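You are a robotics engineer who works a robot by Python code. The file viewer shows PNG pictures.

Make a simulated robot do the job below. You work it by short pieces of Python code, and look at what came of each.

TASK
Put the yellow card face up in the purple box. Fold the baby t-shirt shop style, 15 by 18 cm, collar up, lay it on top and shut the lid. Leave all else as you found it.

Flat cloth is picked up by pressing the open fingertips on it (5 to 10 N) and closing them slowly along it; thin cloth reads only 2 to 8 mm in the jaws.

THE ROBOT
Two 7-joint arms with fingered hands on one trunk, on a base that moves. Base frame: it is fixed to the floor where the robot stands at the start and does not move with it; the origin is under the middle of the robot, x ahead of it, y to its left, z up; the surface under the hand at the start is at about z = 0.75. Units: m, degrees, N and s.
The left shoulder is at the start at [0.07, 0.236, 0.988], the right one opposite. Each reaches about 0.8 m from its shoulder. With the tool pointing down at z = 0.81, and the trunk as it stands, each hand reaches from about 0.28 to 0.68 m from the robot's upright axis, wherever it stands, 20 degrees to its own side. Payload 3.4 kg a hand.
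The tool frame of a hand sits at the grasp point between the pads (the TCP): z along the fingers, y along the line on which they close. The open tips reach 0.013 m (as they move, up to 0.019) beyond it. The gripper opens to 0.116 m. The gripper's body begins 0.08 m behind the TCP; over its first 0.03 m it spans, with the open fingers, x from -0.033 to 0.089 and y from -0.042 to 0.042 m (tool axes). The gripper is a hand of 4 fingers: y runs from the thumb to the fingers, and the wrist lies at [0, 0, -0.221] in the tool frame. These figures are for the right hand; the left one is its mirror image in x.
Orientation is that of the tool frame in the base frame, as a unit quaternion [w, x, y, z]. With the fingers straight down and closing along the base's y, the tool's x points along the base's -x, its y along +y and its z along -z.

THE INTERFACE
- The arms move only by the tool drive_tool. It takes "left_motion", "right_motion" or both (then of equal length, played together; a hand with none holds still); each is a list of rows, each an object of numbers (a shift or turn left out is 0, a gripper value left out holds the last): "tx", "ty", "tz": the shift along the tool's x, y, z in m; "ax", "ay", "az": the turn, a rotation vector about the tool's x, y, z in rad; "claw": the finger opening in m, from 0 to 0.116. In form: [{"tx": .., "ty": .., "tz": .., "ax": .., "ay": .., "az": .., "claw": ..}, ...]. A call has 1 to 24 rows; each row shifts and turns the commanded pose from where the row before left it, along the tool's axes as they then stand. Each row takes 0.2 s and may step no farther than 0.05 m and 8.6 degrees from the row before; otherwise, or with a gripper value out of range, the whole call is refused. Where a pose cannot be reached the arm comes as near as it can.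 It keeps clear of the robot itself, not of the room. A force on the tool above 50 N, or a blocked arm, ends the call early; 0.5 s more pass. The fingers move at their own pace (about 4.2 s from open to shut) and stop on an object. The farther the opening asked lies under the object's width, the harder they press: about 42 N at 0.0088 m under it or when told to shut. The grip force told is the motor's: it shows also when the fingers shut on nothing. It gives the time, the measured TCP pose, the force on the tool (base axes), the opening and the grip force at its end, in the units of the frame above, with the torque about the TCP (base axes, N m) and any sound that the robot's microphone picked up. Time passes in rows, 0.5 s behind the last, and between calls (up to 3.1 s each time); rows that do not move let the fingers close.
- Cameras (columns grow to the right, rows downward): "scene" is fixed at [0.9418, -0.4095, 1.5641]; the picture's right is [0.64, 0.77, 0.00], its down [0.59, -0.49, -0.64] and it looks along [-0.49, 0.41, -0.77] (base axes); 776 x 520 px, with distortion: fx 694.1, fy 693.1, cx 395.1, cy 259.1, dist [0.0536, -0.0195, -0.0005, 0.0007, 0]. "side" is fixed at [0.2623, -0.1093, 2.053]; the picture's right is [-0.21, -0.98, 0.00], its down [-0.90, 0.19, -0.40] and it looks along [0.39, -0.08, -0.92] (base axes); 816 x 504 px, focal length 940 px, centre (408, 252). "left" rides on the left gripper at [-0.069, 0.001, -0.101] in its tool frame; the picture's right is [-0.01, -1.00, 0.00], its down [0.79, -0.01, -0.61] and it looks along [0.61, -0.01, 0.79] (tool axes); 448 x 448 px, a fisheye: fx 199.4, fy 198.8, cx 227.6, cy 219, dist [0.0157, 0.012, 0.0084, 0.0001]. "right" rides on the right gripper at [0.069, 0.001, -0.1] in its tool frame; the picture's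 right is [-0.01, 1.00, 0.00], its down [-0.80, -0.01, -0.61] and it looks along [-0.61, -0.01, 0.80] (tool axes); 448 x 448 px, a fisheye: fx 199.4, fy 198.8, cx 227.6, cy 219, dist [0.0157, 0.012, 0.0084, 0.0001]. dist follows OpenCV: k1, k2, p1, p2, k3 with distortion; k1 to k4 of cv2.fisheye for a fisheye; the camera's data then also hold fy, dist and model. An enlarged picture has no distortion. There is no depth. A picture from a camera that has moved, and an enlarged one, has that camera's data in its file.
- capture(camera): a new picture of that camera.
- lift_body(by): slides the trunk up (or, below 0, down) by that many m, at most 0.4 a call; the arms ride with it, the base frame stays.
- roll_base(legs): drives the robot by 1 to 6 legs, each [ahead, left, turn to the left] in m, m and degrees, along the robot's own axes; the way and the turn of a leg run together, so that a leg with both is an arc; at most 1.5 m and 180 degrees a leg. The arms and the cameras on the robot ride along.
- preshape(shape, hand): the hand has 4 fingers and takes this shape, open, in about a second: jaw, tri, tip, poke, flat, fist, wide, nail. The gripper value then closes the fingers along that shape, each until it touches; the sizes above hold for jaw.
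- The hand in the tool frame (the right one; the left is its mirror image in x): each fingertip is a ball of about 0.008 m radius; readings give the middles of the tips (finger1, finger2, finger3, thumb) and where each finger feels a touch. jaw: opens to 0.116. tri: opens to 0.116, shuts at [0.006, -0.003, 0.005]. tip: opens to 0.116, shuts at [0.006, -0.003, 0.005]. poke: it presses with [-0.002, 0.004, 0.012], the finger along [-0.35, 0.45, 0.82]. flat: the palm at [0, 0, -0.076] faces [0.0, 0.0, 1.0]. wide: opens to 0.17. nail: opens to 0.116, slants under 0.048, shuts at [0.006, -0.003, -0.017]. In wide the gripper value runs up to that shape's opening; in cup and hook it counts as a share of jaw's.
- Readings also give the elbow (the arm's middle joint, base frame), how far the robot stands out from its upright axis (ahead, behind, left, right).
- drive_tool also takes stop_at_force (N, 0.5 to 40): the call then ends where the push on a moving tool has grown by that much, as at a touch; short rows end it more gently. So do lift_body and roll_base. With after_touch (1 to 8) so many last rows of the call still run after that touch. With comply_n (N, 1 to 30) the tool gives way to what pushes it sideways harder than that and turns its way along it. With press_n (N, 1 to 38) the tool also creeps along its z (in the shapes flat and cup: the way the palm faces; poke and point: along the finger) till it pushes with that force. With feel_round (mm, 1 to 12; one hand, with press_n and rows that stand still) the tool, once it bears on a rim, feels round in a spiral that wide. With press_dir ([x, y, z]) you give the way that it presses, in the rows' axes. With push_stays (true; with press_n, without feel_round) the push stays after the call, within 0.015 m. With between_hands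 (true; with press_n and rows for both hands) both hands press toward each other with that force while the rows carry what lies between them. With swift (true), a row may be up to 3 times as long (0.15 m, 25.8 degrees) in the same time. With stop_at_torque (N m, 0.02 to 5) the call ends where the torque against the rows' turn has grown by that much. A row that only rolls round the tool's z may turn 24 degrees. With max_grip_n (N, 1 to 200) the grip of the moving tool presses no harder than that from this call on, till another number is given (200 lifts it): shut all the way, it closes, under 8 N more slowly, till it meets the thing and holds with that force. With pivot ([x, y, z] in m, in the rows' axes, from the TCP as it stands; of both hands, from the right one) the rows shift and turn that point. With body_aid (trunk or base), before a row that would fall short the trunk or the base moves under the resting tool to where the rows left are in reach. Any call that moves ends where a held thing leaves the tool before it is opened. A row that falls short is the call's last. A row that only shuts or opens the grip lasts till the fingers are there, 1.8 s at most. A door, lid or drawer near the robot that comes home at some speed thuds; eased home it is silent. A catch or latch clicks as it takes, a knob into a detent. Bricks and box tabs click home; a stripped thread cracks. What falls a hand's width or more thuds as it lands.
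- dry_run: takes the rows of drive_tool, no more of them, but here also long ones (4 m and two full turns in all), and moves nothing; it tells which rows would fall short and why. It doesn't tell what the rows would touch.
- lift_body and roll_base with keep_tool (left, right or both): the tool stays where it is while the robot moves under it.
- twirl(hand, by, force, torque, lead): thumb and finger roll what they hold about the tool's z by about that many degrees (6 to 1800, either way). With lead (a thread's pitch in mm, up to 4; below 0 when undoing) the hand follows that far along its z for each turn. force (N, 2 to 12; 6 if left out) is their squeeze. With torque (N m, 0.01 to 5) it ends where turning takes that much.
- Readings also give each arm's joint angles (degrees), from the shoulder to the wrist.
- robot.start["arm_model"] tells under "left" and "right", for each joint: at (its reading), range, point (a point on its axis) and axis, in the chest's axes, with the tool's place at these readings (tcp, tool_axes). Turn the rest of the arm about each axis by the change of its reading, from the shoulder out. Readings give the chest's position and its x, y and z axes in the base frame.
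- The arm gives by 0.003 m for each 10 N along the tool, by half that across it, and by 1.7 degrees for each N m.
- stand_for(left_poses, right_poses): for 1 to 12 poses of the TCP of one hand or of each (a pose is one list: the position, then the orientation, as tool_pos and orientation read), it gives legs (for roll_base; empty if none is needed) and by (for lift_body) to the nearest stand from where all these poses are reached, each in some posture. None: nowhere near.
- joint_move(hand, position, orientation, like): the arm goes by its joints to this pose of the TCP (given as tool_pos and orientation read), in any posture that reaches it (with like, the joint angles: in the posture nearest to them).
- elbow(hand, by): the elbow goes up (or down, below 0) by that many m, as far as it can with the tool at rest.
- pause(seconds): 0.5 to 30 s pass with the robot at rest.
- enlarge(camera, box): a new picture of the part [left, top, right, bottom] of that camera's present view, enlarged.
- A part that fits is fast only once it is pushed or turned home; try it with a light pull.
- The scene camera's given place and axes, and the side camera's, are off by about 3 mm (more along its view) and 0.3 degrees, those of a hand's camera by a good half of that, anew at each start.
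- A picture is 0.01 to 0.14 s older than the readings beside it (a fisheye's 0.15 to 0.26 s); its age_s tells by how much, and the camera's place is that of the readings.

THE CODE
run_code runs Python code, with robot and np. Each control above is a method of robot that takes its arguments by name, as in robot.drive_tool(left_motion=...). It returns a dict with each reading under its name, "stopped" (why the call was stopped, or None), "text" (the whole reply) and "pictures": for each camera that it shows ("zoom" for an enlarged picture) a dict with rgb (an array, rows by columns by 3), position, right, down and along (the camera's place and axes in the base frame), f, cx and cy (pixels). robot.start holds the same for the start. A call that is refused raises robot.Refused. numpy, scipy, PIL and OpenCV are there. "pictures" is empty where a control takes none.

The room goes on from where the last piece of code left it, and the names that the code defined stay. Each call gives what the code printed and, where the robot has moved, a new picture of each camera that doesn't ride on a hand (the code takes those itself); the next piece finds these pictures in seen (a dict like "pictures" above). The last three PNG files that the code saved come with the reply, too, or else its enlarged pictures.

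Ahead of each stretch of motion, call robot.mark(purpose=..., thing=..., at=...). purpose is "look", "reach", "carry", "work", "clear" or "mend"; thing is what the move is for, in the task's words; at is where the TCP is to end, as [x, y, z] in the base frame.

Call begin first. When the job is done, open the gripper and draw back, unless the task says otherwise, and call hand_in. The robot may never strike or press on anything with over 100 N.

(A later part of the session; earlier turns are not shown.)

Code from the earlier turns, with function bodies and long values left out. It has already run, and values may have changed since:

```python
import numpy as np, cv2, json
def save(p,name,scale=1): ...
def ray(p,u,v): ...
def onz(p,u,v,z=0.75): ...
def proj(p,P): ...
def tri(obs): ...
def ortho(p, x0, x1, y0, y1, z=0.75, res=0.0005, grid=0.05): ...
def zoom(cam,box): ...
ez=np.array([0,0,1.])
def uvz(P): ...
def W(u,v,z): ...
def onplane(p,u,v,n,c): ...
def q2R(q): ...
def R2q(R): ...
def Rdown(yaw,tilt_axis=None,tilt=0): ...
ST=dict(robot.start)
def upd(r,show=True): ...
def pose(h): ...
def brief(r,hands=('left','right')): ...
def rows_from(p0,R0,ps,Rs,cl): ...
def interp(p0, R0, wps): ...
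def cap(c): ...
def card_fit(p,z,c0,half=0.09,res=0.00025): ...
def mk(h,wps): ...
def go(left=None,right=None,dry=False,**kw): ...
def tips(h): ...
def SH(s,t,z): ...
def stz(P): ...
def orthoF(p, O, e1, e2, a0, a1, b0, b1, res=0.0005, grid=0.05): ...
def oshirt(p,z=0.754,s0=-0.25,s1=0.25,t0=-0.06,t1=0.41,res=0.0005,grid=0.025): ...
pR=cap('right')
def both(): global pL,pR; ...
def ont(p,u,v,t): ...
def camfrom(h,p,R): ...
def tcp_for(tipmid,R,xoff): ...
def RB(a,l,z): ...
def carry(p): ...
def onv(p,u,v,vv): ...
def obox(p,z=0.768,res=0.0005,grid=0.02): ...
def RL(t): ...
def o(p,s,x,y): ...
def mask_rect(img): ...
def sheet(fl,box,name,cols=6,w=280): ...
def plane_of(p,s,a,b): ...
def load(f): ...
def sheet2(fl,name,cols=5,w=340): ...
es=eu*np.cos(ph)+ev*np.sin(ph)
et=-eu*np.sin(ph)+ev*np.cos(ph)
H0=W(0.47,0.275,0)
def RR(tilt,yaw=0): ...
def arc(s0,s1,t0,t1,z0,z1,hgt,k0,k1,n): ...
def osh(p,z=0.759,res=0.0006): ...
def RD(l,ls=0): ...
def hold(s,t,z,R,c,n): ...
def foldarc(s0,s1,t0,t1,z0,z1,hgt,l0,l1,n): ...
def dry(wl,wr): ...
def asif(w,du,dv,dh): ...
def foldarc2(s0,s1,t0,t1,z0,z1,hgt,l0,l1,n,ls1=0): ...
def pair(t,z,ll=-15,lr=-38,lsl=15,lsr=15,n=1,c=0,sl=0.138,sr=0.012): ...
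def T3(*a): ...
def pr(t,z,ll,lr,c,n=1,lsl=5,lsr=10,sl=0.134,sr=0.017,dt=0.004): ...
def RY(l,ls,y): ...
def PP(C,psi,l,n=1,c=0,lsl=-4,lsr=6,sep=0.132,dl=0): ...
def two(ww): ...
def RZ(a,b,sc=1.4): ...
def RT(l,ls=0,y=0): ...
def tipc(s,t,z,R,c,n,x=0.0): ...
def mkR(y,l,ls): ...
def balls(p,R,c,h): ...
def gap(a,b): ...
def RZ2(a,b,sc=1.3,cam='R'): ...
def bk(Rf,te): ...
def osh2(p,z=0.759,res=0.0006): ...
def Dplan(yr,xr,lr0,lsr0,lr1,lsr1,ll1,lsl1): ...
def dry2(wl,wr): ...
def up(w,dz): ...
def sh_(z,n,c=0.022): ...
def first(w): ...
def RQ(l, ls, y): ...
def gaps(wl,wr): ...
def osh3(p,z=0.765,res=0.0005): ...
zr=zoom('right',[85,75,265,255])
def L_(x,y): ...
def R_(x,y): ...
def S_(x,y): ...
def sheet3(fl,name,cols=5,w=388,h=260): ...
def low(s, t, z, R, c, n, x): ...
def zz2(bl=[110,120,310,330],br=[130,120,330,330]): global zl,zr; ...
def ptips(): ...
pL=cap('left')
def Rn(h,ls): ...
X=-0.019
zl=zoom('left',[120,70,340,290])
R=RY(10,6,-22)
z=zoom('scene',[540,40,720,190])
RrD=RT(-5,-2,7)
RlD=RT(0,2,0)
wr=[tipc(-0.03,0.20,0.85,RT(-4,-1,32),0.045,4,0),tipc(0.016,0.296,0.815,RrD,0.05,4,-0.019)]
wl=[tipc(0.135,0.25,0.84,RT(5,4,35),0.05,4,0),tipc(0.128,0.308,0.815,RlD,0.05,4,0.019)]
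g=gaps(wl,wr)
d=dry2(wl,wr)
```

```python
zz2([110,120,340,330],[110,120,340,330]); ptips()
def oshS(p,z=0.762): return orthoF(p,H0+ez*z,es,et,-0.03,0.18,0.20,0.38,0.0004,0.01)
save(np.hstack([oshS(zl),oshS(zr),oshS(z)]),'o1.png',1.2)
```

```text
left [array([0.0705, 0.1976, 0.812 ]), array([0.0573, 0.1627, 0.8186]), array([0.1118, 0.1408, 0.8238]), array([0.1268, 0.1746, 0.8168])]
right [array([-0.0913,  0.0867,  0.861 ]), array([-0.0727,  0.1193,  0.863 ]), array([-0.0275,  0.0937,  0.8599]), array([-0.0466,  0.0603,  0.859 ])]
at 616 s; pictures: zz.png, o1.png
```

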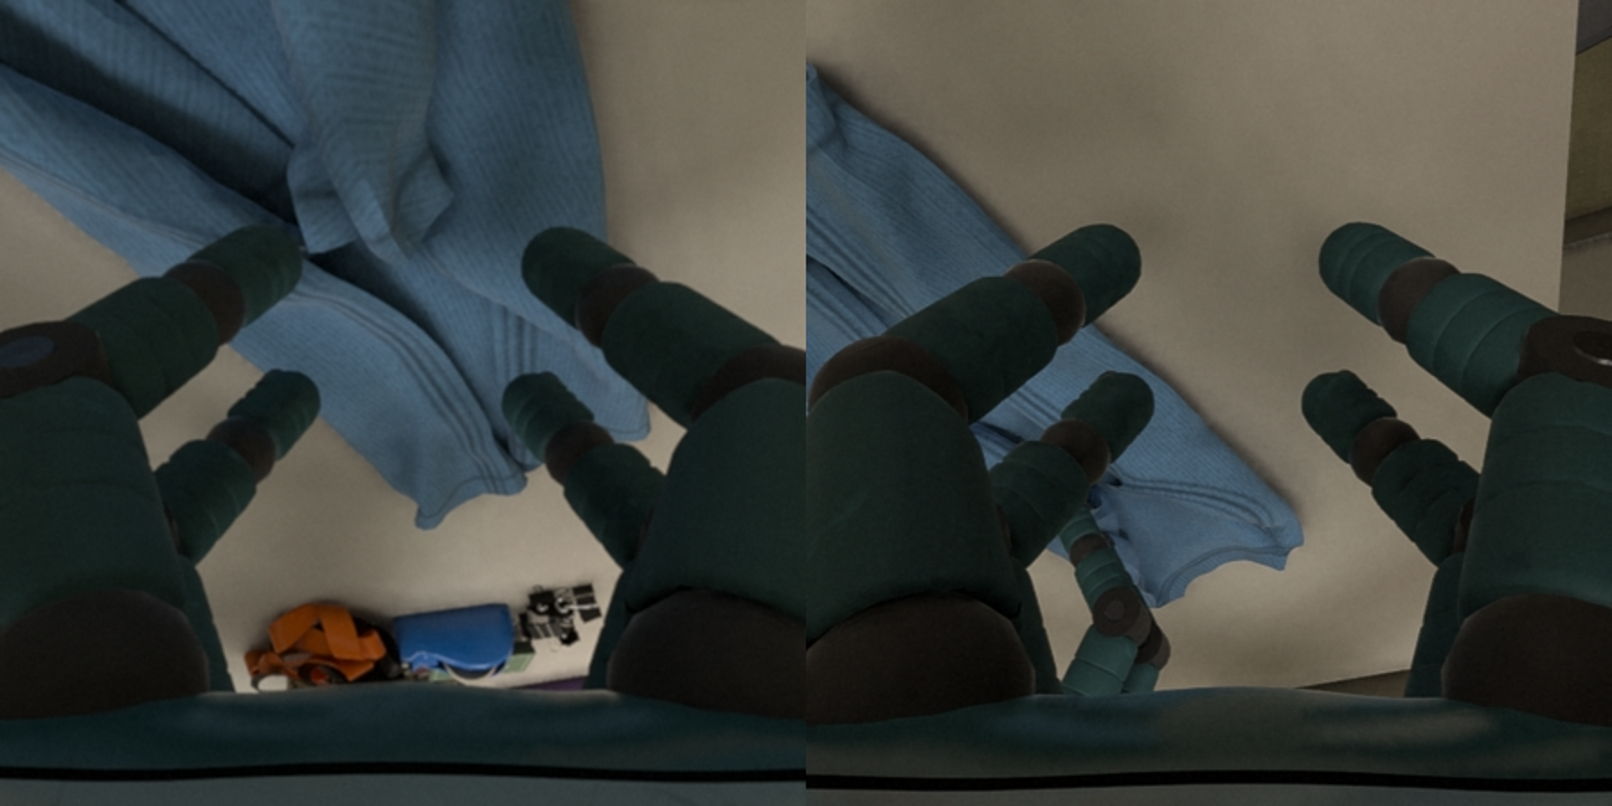

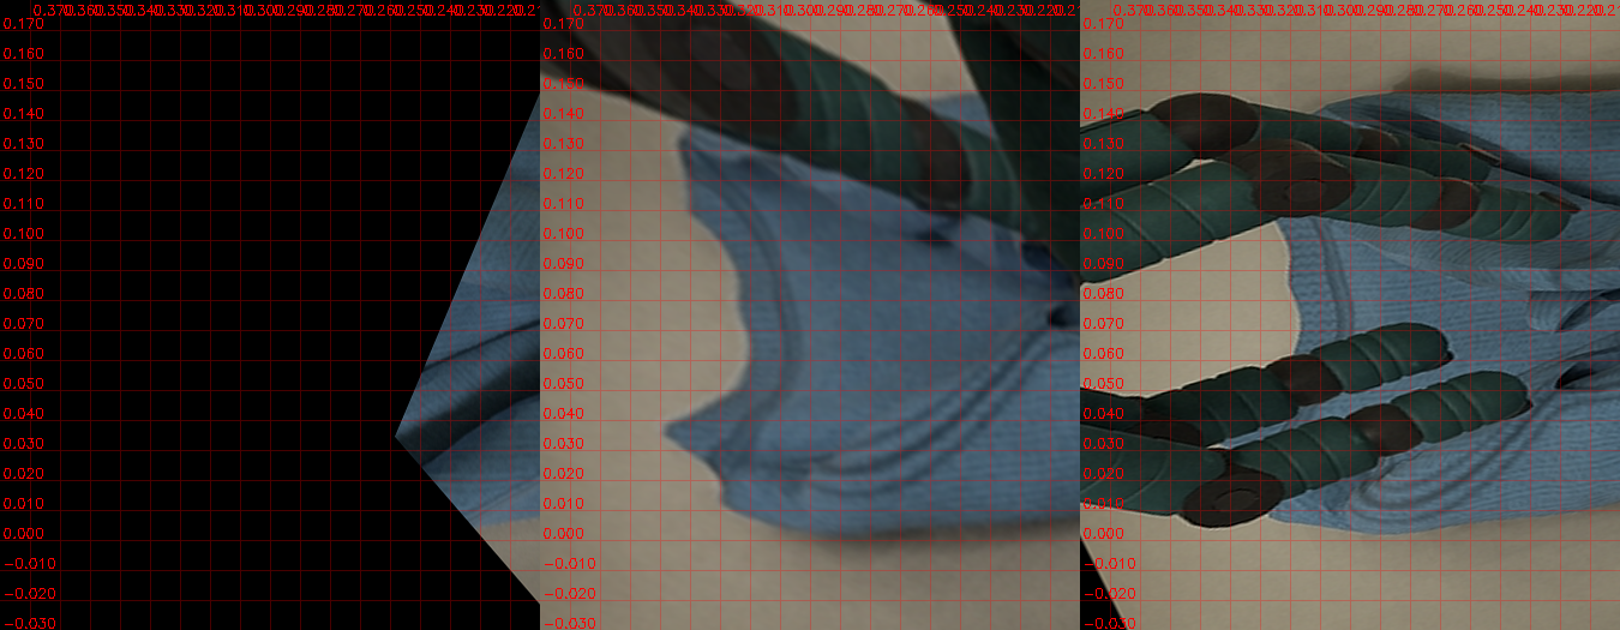

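```python
wr=[tipc(-0.03,0.20,0.85,RT(-4,-1,32),0.045,5,0),tipc(0.015,0.296,0.815,RrD,0.05,5,-0.019)]
wl=[tipc(0.135,0.25,0.84,RT(5,4,35),0.05,5,0),tipc(0.127,0.308,0.815,RlD,0.05,5,0.019)]
robot.mark(purpose='reach',thing='baby t-shirt: shoulders',at=list(map(float,wr[-1][0])))
r=go(left=wl,right=wr)
z=zoom('scene',[540,30,720,190]); save(z['rgb'],'z.png',1.3)
save(osh(z,0.761),'o.png',1.4)
```

```text
t 619.5 stopped None | clock: 619.5
  left p [0.4168, 0.7043, 0.8209] uvz [0.5488 0.6071 0.8209] F [-0.1, 0.2, -0.4] w 0.0493 g 0.1 q [83.2, 40.0, -97.5, 86.5, -96.4, 76.5, -40.3] elb [0.2851 0.7594 1.11  ]
  right p [0.285, 0.6307, 0.8211] uvz [0.405  0.5612 0.8211] F [-0.4, 1.0, 0.9] w 0.0497 g 0.1 q [70.0, -14.1, -87.0, 67.7, -107.9, 85.4, 162.2] elb [0.3947 0.2391 1.054 ]
   left joints allow a turn about the tool's z of: [130.0, -210.0]
   right joints allow a turn about the tool's z of: [10.0, -330.0]
at 620 s; pictures: scene, side, z.png, o.png
```

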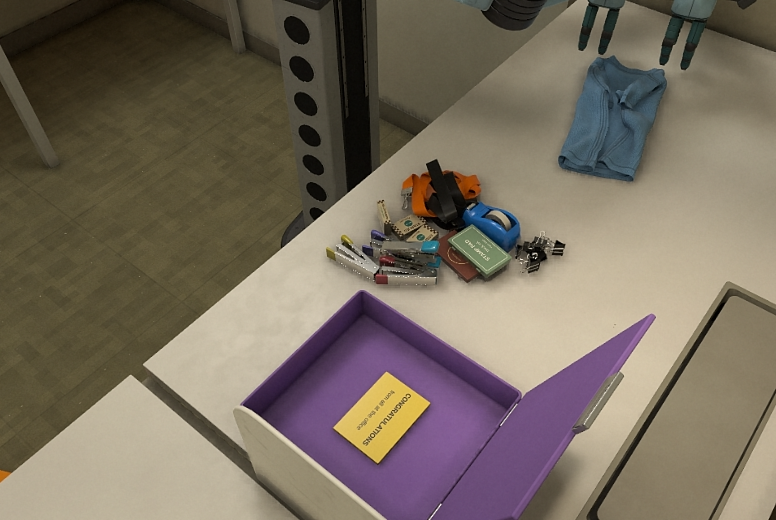

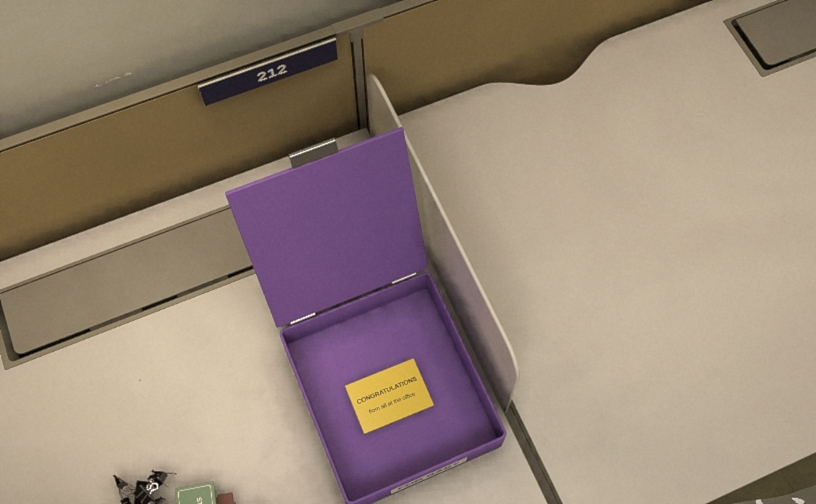

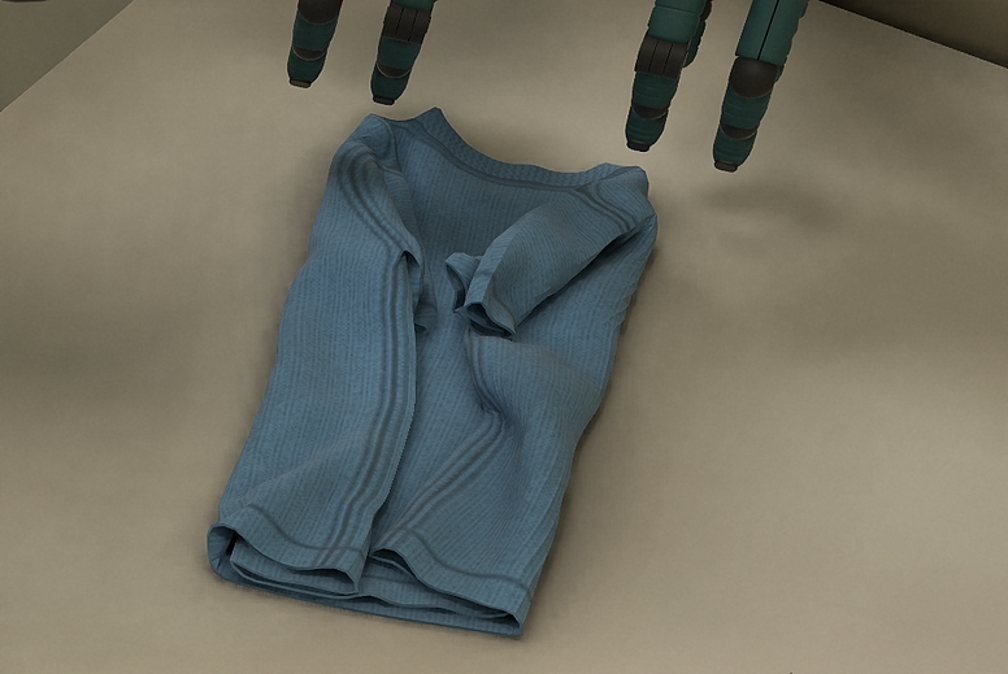

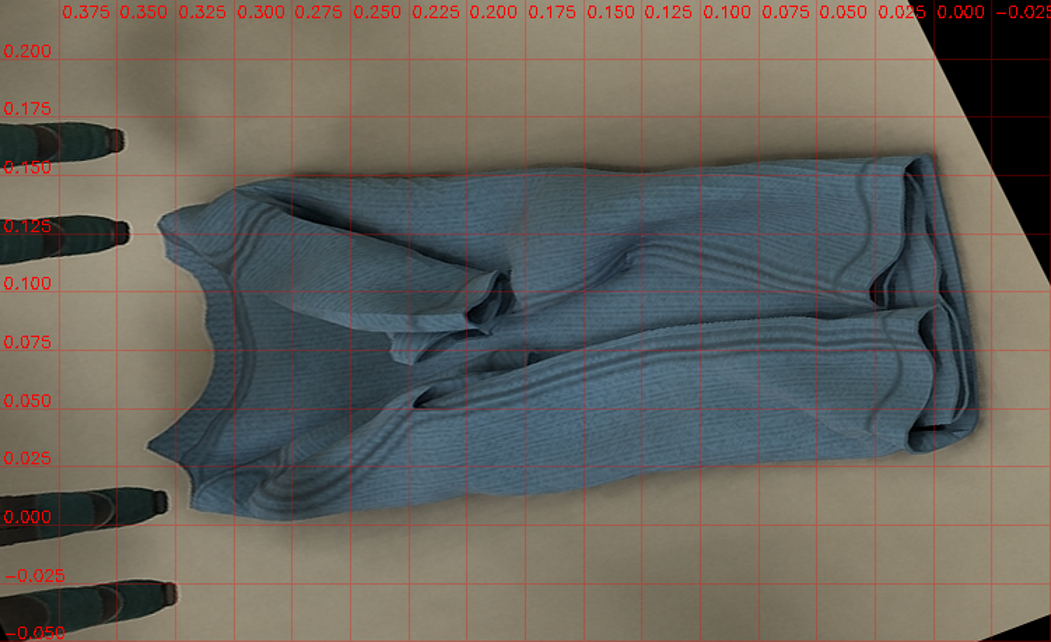

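```python
zz2([110,120,340,330],[110,120,340,330]); ptips()
def oshS(p,z=0.762): return orthoF(p,H0+ez*z,es,et,-0.03,0.18,0.20,0.38,0.0004,0.02)
save(np.hstack([oshS(zl),oshS(zr),oshS(z)]),'o1.png',1.2)
```

```text
left [array([0.1656, 0.3418, 0.8169]), array([0.1274, 0.341 , 0.8154]), array([0.1275, 0.275 , 0.8149]), array([0.1661, 0.2753, 0.8159])]
right [array([-0.0271,  0.3244,  0.8193]), array([0.0113, 0.3292, 0.8194]), array([0.0189, 0.2637, 0.8126]), array([-0.0189,  0.2584,  0.8141])]
at 620 s; pictures: zz.png, o1.png
```

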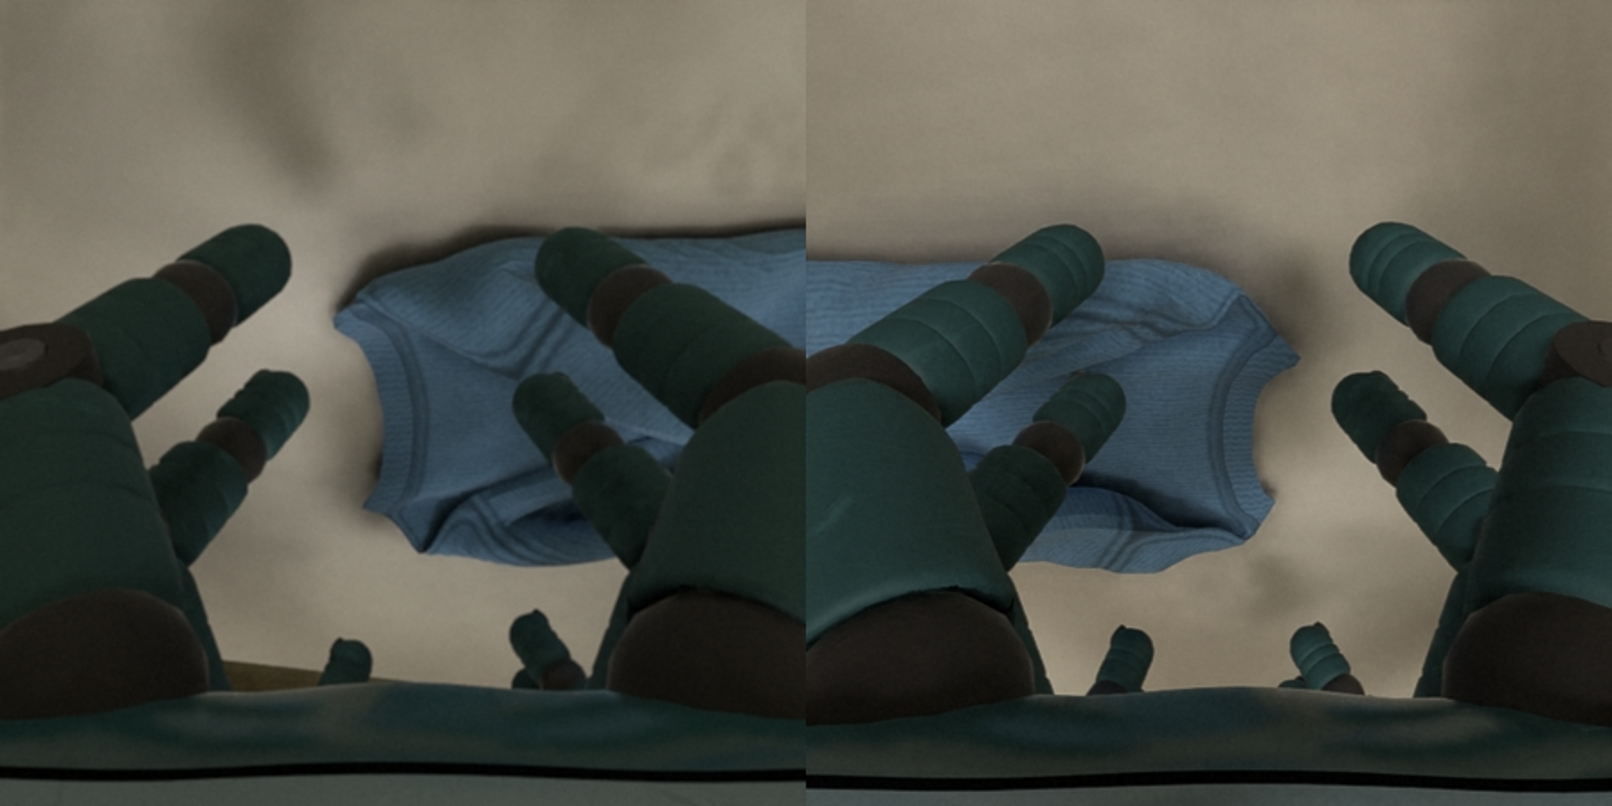

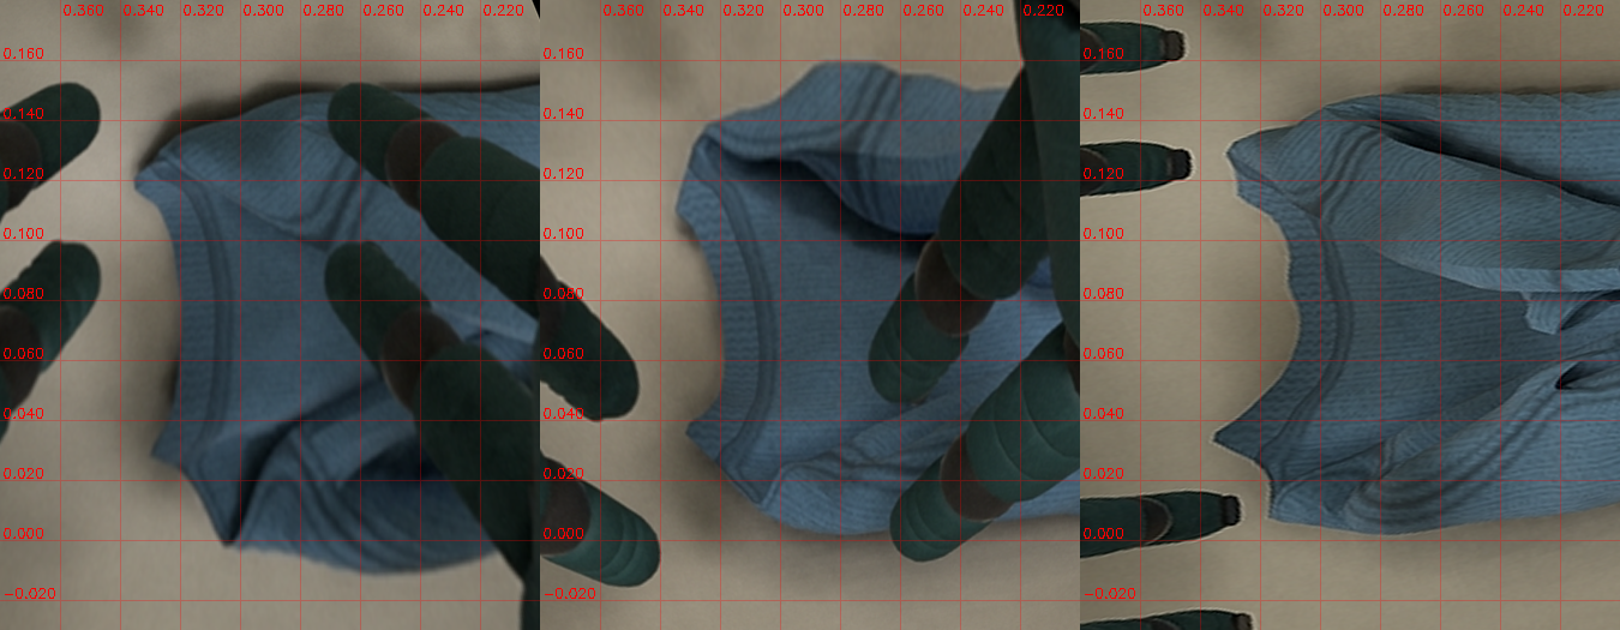

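```python
RrD=RT(-3,-1,7); RlD=RT(0,1,0)
wr=[tipc(0.016,0.299,0.785,RrD,0.037,2,-0.019),tipc(0.016,0.299,0.7635,RrD,0.037,3,-0.019)]
wl=[tipc(0.125,0.317,0.785,RlD,0.040,2,0.019),tipc(0.125,0.317,0.7635,RlD,0.040,3,0.019)]
g=gaps(wl,wr); d=dry2(wl,wr); print(g,d)
if min(g)>0.012 and 'every row' in d:
    robot.mark(purpose='reach',thing='baby t-shirt: shoulders',at=list(map(float,wr[-1][0])))
    r=go(left=wl,right=wr,stop_at_force=8)
    ptips()
```

```text
5 5 [0.024, 0.025, 0.025, 0.025, 0.025] every row is in reach
t 622.3 stopped None | clock: 622.3
  left p [0.4118, 0.7118, 0.7696] uvz [0.5454 0.6154 0.7696] F [-0.5, 0.5, 0.1] w 0.04 g 0.1 q [78.0, 38.5, -99.2, 81.7, -98.5, 71.6, -42.5] elb [0.2861 0.7541 1.089 ]
  right p [0.2846, 0.6338, 0.7691] uvz [0.4052 0.5643 0.7691] F [0.4, 0.7, 1.6] w 0.0371 g 0.0 q [65.9, -17.7, -91.8, 59.5, -110.8, 80.7, 159.7] elb [0.378  0.2527 1.037 ]
   left joints allow a turn about the tool's z of: [130.0, -210.0]
   right joints allow a turn about the tool's z of: [10.0, -330.0]
left [array([0.1628, 0.3454, 0.7648]), array([0.1257, 0.3461, 0.7644]), array([0.1256, 0.2891, 0.7638]), array([0.1636, 0.2889, 0.766 ])]
right [array([-0.0253,  0.32  ,  0.7654]), array([0.0116, 0.3255, 0.7661]), array([0.0188, 0.2726, 0.7621]), array([-0.0195,  0.2676,  0.7628])]
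at 622 s; pictures: scene, side
```

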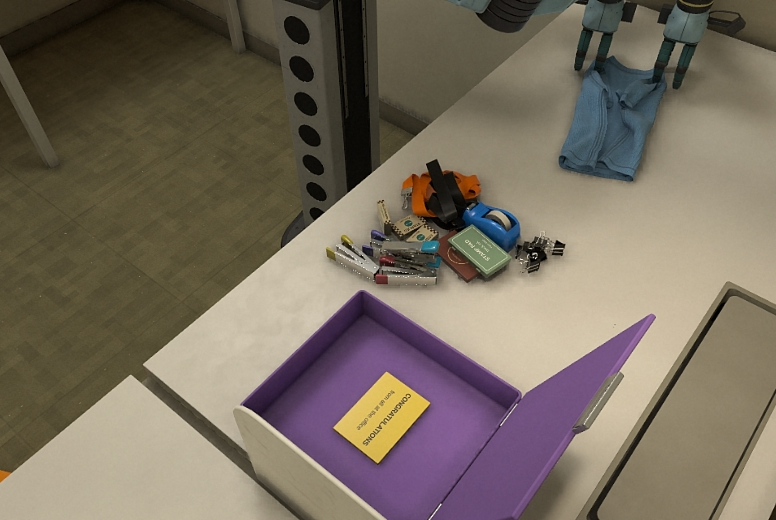

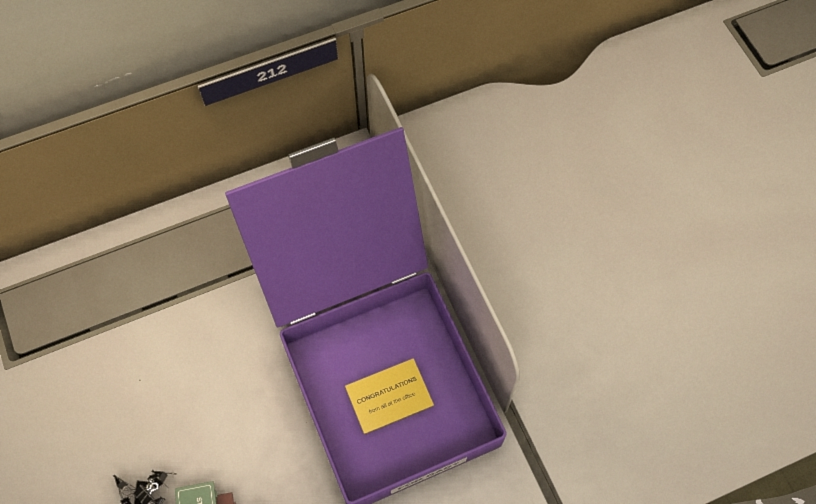

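```python
zz2([110,120,340,330],[110,120,340,330])
```

```text
at 623 s; pictures: zz.png
```

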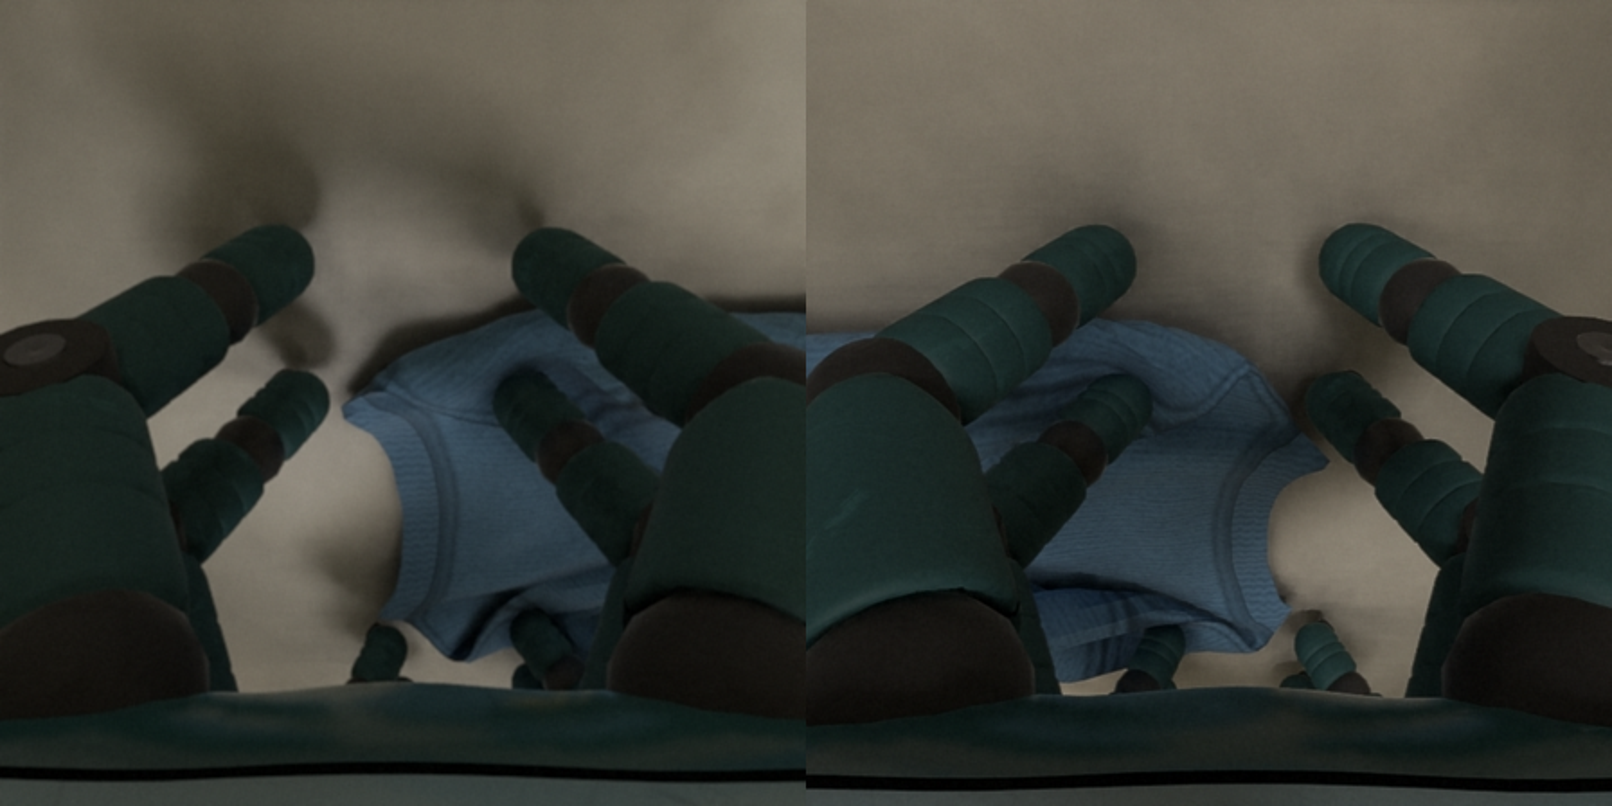

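```python
wr=[tipc(0.016,0.298,0.7625,RrD,0.034,2,-0.019),tipc(0.0165,0.293,0.7625,RrD,0.018,3,-0.019),tipc(0.017,0.288,0.7625,RrD,0.0,3,-0.019),tipc(0.017,0.288,0.7625,RrD,0.0,3,-0.019)]
wl=[tipc(0.125,0.316,0.762,RlD,0.036,2,0.019),tipc(0.125,0.310,0.762,RlD,0.018,3,0.019),tipc(0.125,0.305,0.762,RlD,0.0,3,0.019),tipc(0.125,0.305,0.762,RlD,0.0,3,0.019)]
r=go(left=wl,right=wr,press_n=5,max_grip_n=18)
ptips()
```

```text
t 626.3 stopped None | clock: 626.3
  left p [0.4162, 0.6998, 0.7665] uvz [0.5474 0.6028 0.7665] F [0.1, 0.7, 4.4] w 0.0 g 18.2 q [77.5, 36.5, -99.1, 80.5, -98.5, 71.5, -41.8] elb [0.2918 0.7468 1.085 ]
  right p [0.2899, 0.6238, 0.7682] uvz [0.4084 0.5535 0.7682] F [0.1, 1.3, 6.0] w 0.0 g 17.9 q [66.0, -15.0, -92.0, 63.0, -111.2, 80.7, 160.4] elb [0.3848 0.2411 1.036 ]
   left joints allow a turn about the tool's z of: [130.0, -210.0]
   right joints allow a turn about the tool's z of: [10.0, -330.0]
left [array([0.1628, 0.3114, 0.7611]), array([0.1251, 0.3138, 0.7603]), array([0.1251, 0.2976, 0.7623]), array([0.1626, 0.3013, 0.7617])]
right [array([-0.0223,  0.2891,  0.7625]), array([0.0155, 0.297 , 0.763 ]), array([0.0175, 0.2811, 0.7633]), array([-0.0202,  0.2785,  0.764 ])]
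at 626 s; pictures: scene, side
```

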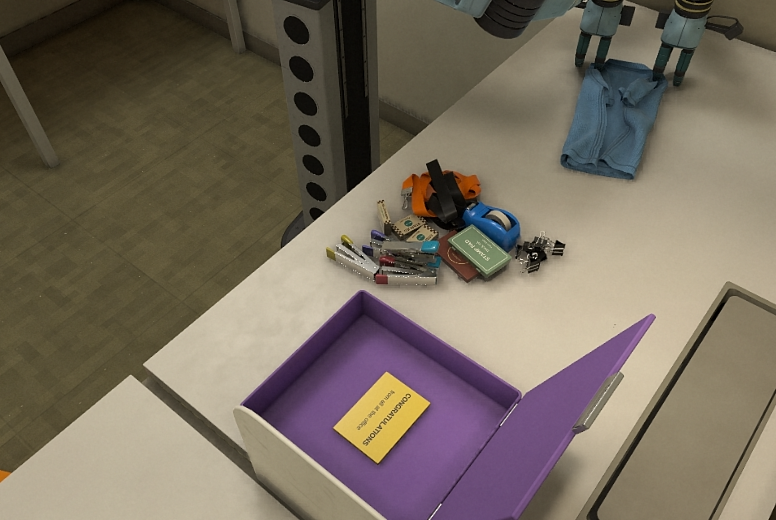

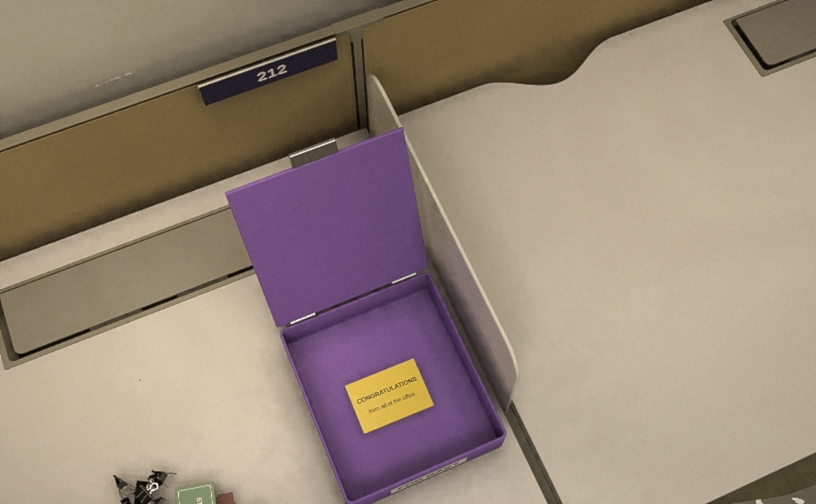

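```python
zz2([150,150,300,310],[150,150,300,310])
z=zoom('scene',[540,30,720,190]); save(osh(z,0.761),'o.png',1.4)
```

```text
at 628 s; pictures: zz.png, o.png
```

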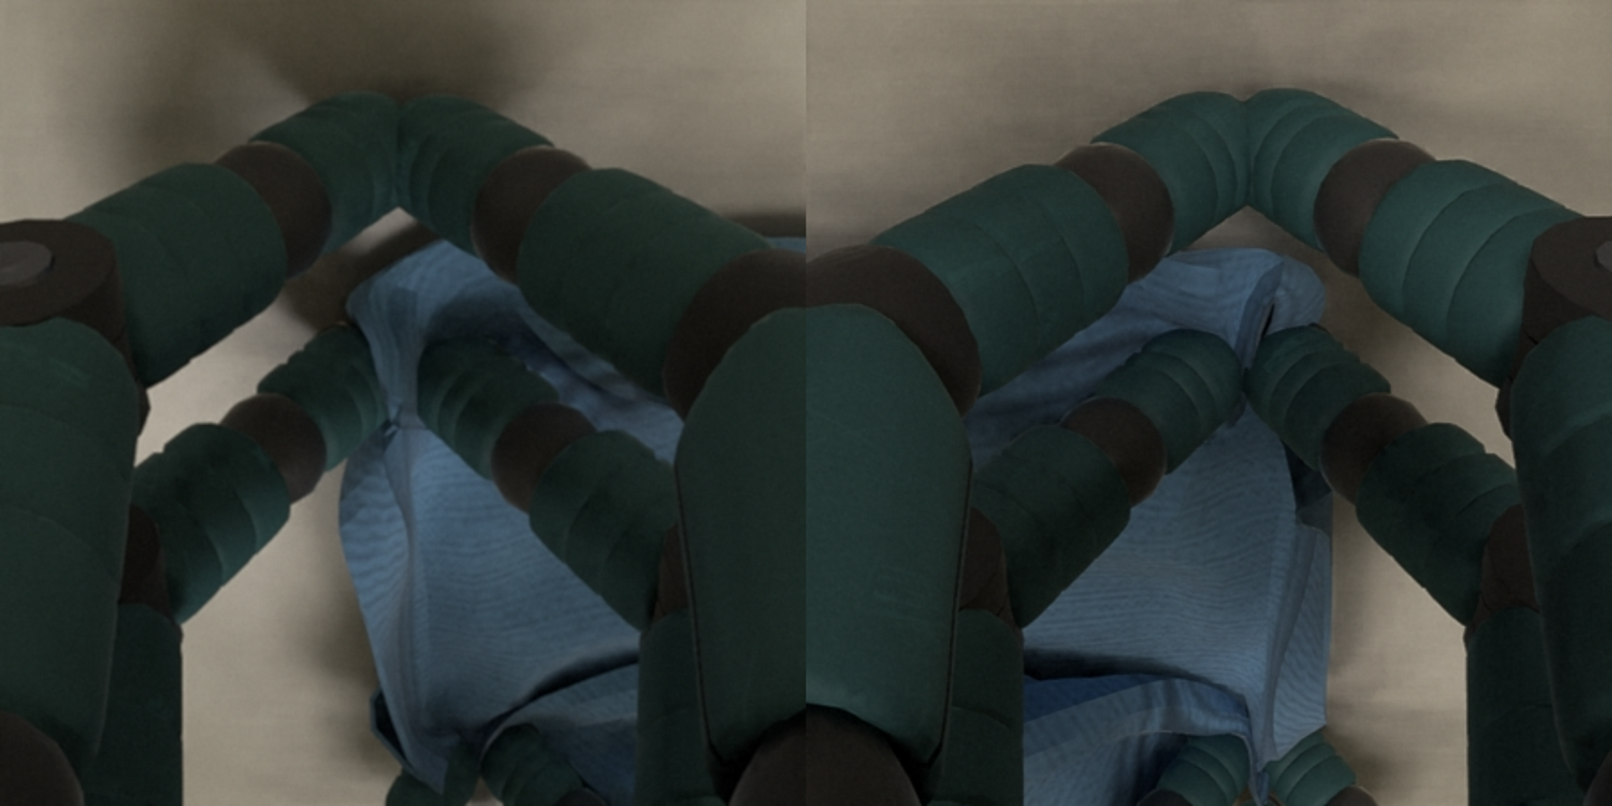

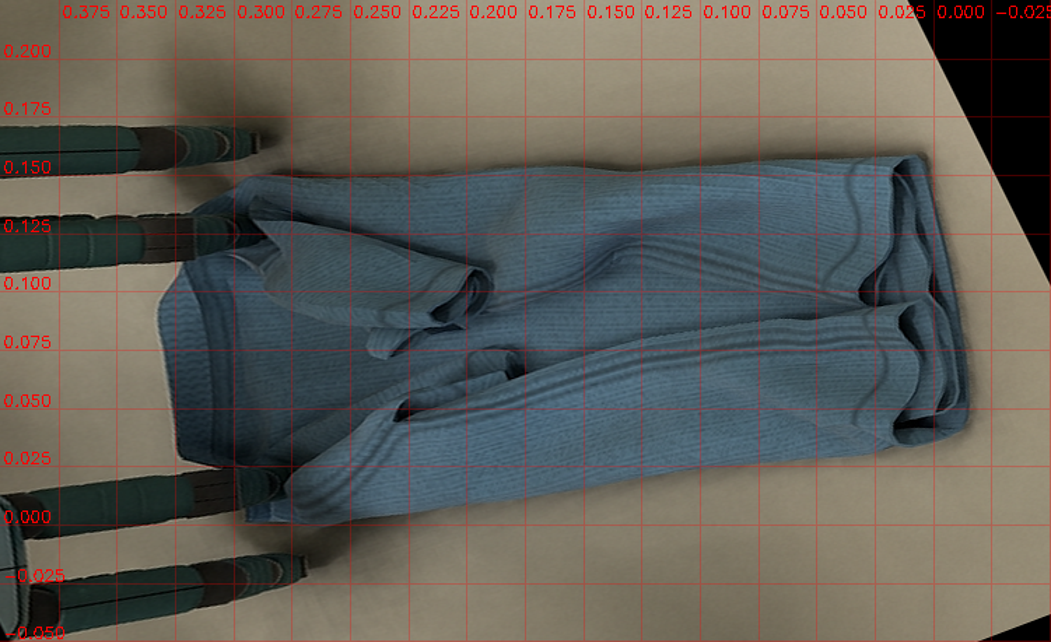

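```python
sc_=seen['scene'] if 'scene' in seen else cap('scene')
for n,(x,y),zz in (('lanyard',(480,180),0.76),('lanyard top',(433,161),0.81),('disp',(520,222),0.78),('disp2',(475,203),0.79),('clips',(563,243),0.76)):
    print(n,uvz(onz(sc_,x,y,zz)),stz(onz(sc_,x,y,zz)))
CMD={}
def ax(t): return 0.094-0.07*t
def PR(t,z,l,ls,y,n,c=0): return tipc(ax(t)-0.057,t,z,RT(l,ls,y),c,n,-0.019)
def PL(t,z,l,ls,y,n,c=0): return tipc(ax(t)+0.053,t,z,RT(l,ls,y),c,n,0.019)
wr1=[PR(0.286,0.775,-4,-1,7,1),PR(0.278,0.80,-7,-1,8,2),PR(0.245,0.85,-13,-1,8,2),PR(0.195,0.89,-18,0,8,2),PR(0.14,0.912,-22,0,8,2),PR(0.095,0.912,-26,0,7,2)]
wl1=[PL(0.303,0.774,0,1,0,1),PL(0.294,0.80,-2,1,1,2),PL(0.258,0.852,-6,2,2,2),PL(0.205,0.894,-10,3,3,2),PL(0.145,0.917,-13,4,4,2),PL(0.098,0.917,-15,5,4,2)]
print(gaps(wl1,wr1),dry2(wl1,wr1))
wr2=[PR(0.045,0.895,-31,0,6,2),PR(0.005,0.86,-37,0,5,2),PR(-0.018,0.82,-41,0,4,2),PR(-0.028,0.787,-44,0,4,2)]
wl2=[PL(0.045,0.90,-23,5,4,2),PL(0.002,0.864,-31,5,4,2),PL(-0.023,0.822,-37,5,4,2),PL(-0.034,0.787,-41,5,4,2)]
print([gap(a,b) for a,b in zip(wl2,wr2)])
for du,dv,dh in [(0,-0.16,-20),(0,-0.18,-20),(0.0,-0.2,-16),(0.02,-0.18,-16)]:
    a=asif([wl1[-1]]+wl2,du,dv,dh); b=asif([wr1[-1]]+wr2,du,dv,dh)
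    a[0]=a[0][:3]+(12,); b[0]=b[0][:3]+(12,)
    print(du,dv,dh,dry2(a,b))
Bq,rb=balls(wr2[-1][0],wr2[-1][1],0.036,'right')
for p,r_ in zip(Bq,rb):
    q=uvz(p)
    if q[1]-r_<0.19: print(q,r_)
```

```text
lanyard [0.4262 0.1569 0.76  ] [-0.0674 -0.1064  0.76  ]
lanyard top [0.3686 0.1    0.81  ] [-0.1356 -0.1501  0.81  ]
disp [0.5369 0.0994 0.78  ] [ 0.0289 -0.1857  0.78  ]
disp2 [0.4647 0.0815 0.79  ] [-0.0454 -0.1881  0.79  ]
clips [0.6039 0.1204 0.76  ] [ 0.0989 -0.1791  0.76  ]
11 11 [0.025, 0.025, 0.026, 0.025, 0.024, 0.024, 0.024, 0.023, 0.021, 0.021, 0.021] every row is in reach
[0.018, 0.017, 0.017, 0.017]
20 20 0 -0.16 -20 every row is in reach
20 20 0 -0.18 -20 right hand would fall short: row 12 (row 12: joint 2 at its end (1 is at the shoulder); short by 0.017 m and 3.0 degrees; another posture of the arm reaches the last pose; with body_aid the robot looks for a place from which the rows are in reach)
20 20 0.0 -0.2 -16 every row is in reach
20 20 0.02 -0.18 -16 every row is in reach
[0.5108 0.1795 0.8616] 0.046
[0.5154 0.1574 0.885 ] 0.046
[0.5201 0.1353 0.9084] 0.046
[0.5248 0.1132 0.9317] 0.046
[0.5295 0.0912 0.9551] 0.046
[0.4391 0.1569 0.8616] 0.02
[0.4654 0.1531 0.8736] 0.012
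[0.5564 0.1808 0.8746] 0.016
[0.56   0.1639 0.8926] 0.016
[0.531  0.1928 0.7797] 0.012
[0.532 0.184 0.806] 0.012
[0.4943 0.183  0.7779] 0.012
[0.4953 0.1743 0.8042] 0.012
at 630 s; pictures: scene, side
```

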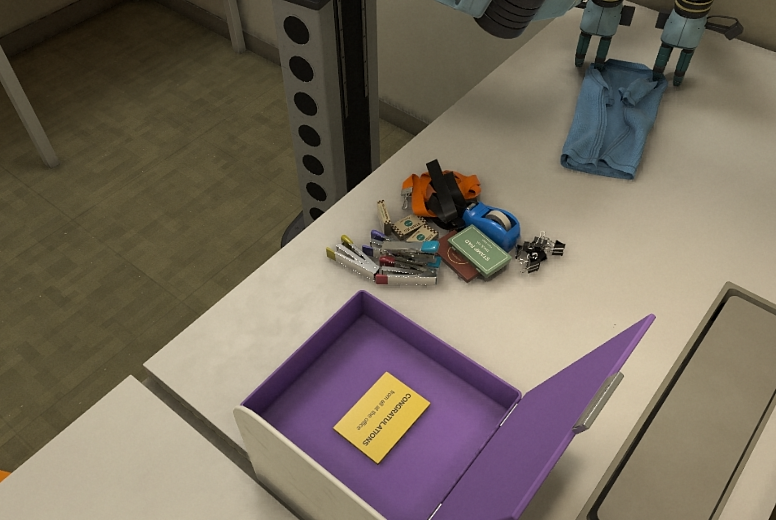

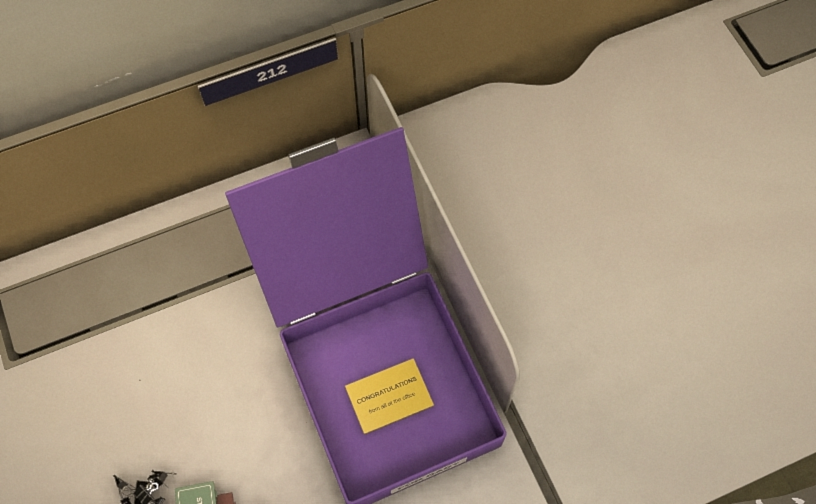

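```python
robot.mark(purpose='work',thing='baby t-shirt: fold the top half over to the hem',at=list(map(float,wr1[-1][0])))
r=go(left=wl1,right=wr1)
z=zoom('scene',[520,10,740,200]); save(z['rgb'],'z.png',1.2)
```

```text
t 633.7 stopped None | clock: 633.7
  left p [0.5128, 0.5163, 0.922] uvz [0.6054 0.4037 0.922 ] F [0.2, 0.6, -0.6] w 0.0 g 18.0 q [92.4, -9.8, -96.0, 46.2, -96.2, 97.0, -28.0] elb [0.3632 0.5415 1.149 ]
  right p [0.3803, 0.4507, 0.913] uvz [0.4625 0.3658 0.913 ] F [-0.2, 0.6, 1.4] w 0.0 g 17.3 q [65.4, 41.3, -68.7, 116.8, -95.1, 77.8, 151.5] elb [ 0.4036 -0.0178  1.058 ]
   left joints allow a turn about the tool's z of: [140.0, -200.0]
   right joints allow a turn about the tool's z of: [20.0, -320.0]
at 634 s; pictures: scene, side, z.png
```

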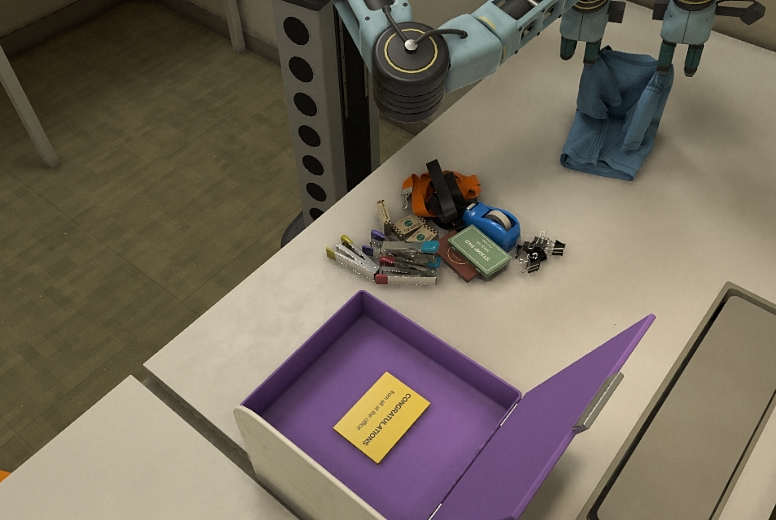

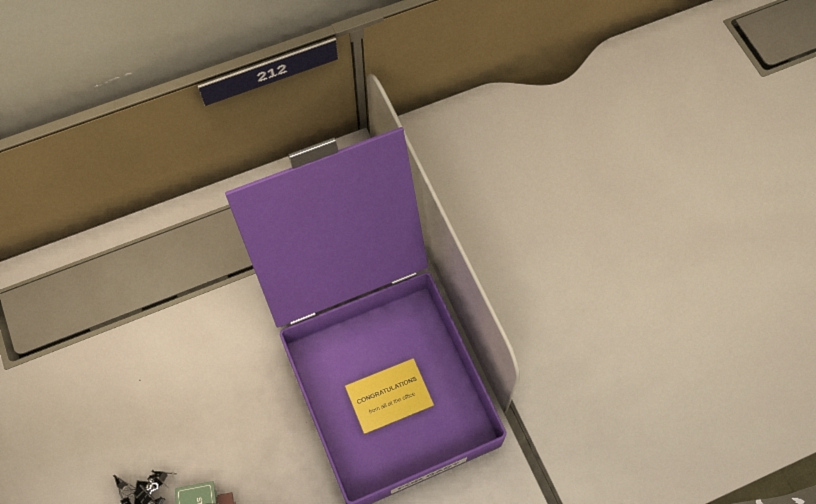

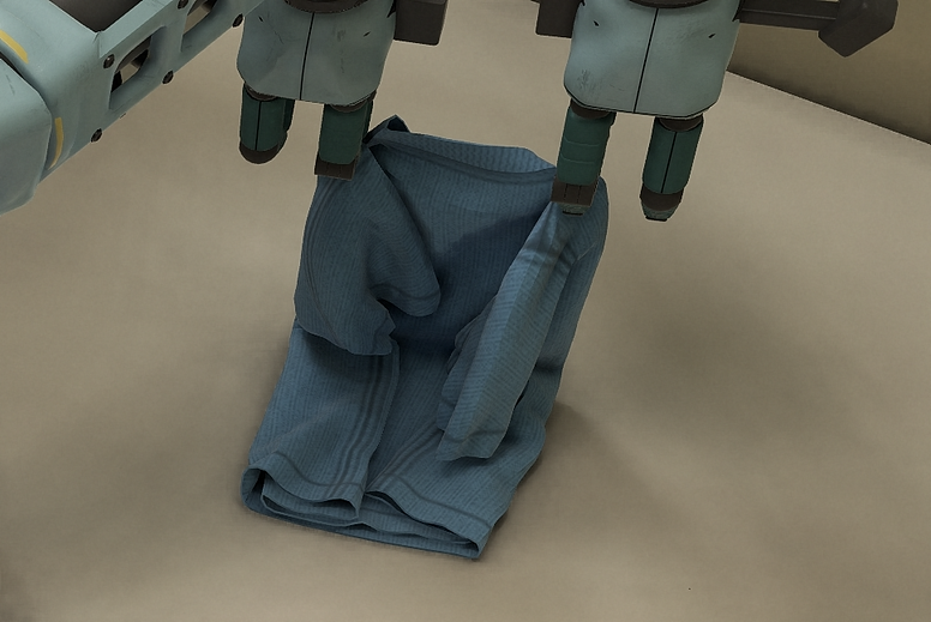

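```python
r=brief(robot.roll_base(legs=[[0.007,-0.17,-18]],keep_tool='both'))
print(ST['robot x, y, heading'],uvz([*ST['robot x, y, heading'][:2],0]))
CMD={}
print(gaps(wl2,wr2),dry2(wl2,wr2))
z=zoom('scene',[520,10,740,200]); save(z['rgb'],'z.png',1.2)
```

```text
t 639.8 stopped None | clock: 639.8
  left p [0.5107, 0.5206, 0.9217] uvz [0.6042 0.4083 0.9217] F [-0.3, 0.2, -0.3] w 0.0 g 18.2 q [96.9, 54.9, -99.6, 97.9, -98.1, 96.8, -23.2] elb [0.3806 0.5614 1.158 ]
  right p [0.3794, 0.4549, 0.913] uvz [0.4625 0.3701 0.913 ] F [0.2, 0.4, 0.9] w 0.0 g 17.6 q [73.9, -19.3, -77.6, 64.1, -98.5, 76.4, 142.5] elb [ 0.3624 -0.0043  1.078 ]
[0.0416, 0.17, 3.5] [0.0747 0.1583 0.    ]
8 8 [0.019, 0.018, 0.017, 0.017, 0.017, 0.017, 0.017, 0.017] every row is in reach
at 640 s; pictures: scene, side, z.png
```

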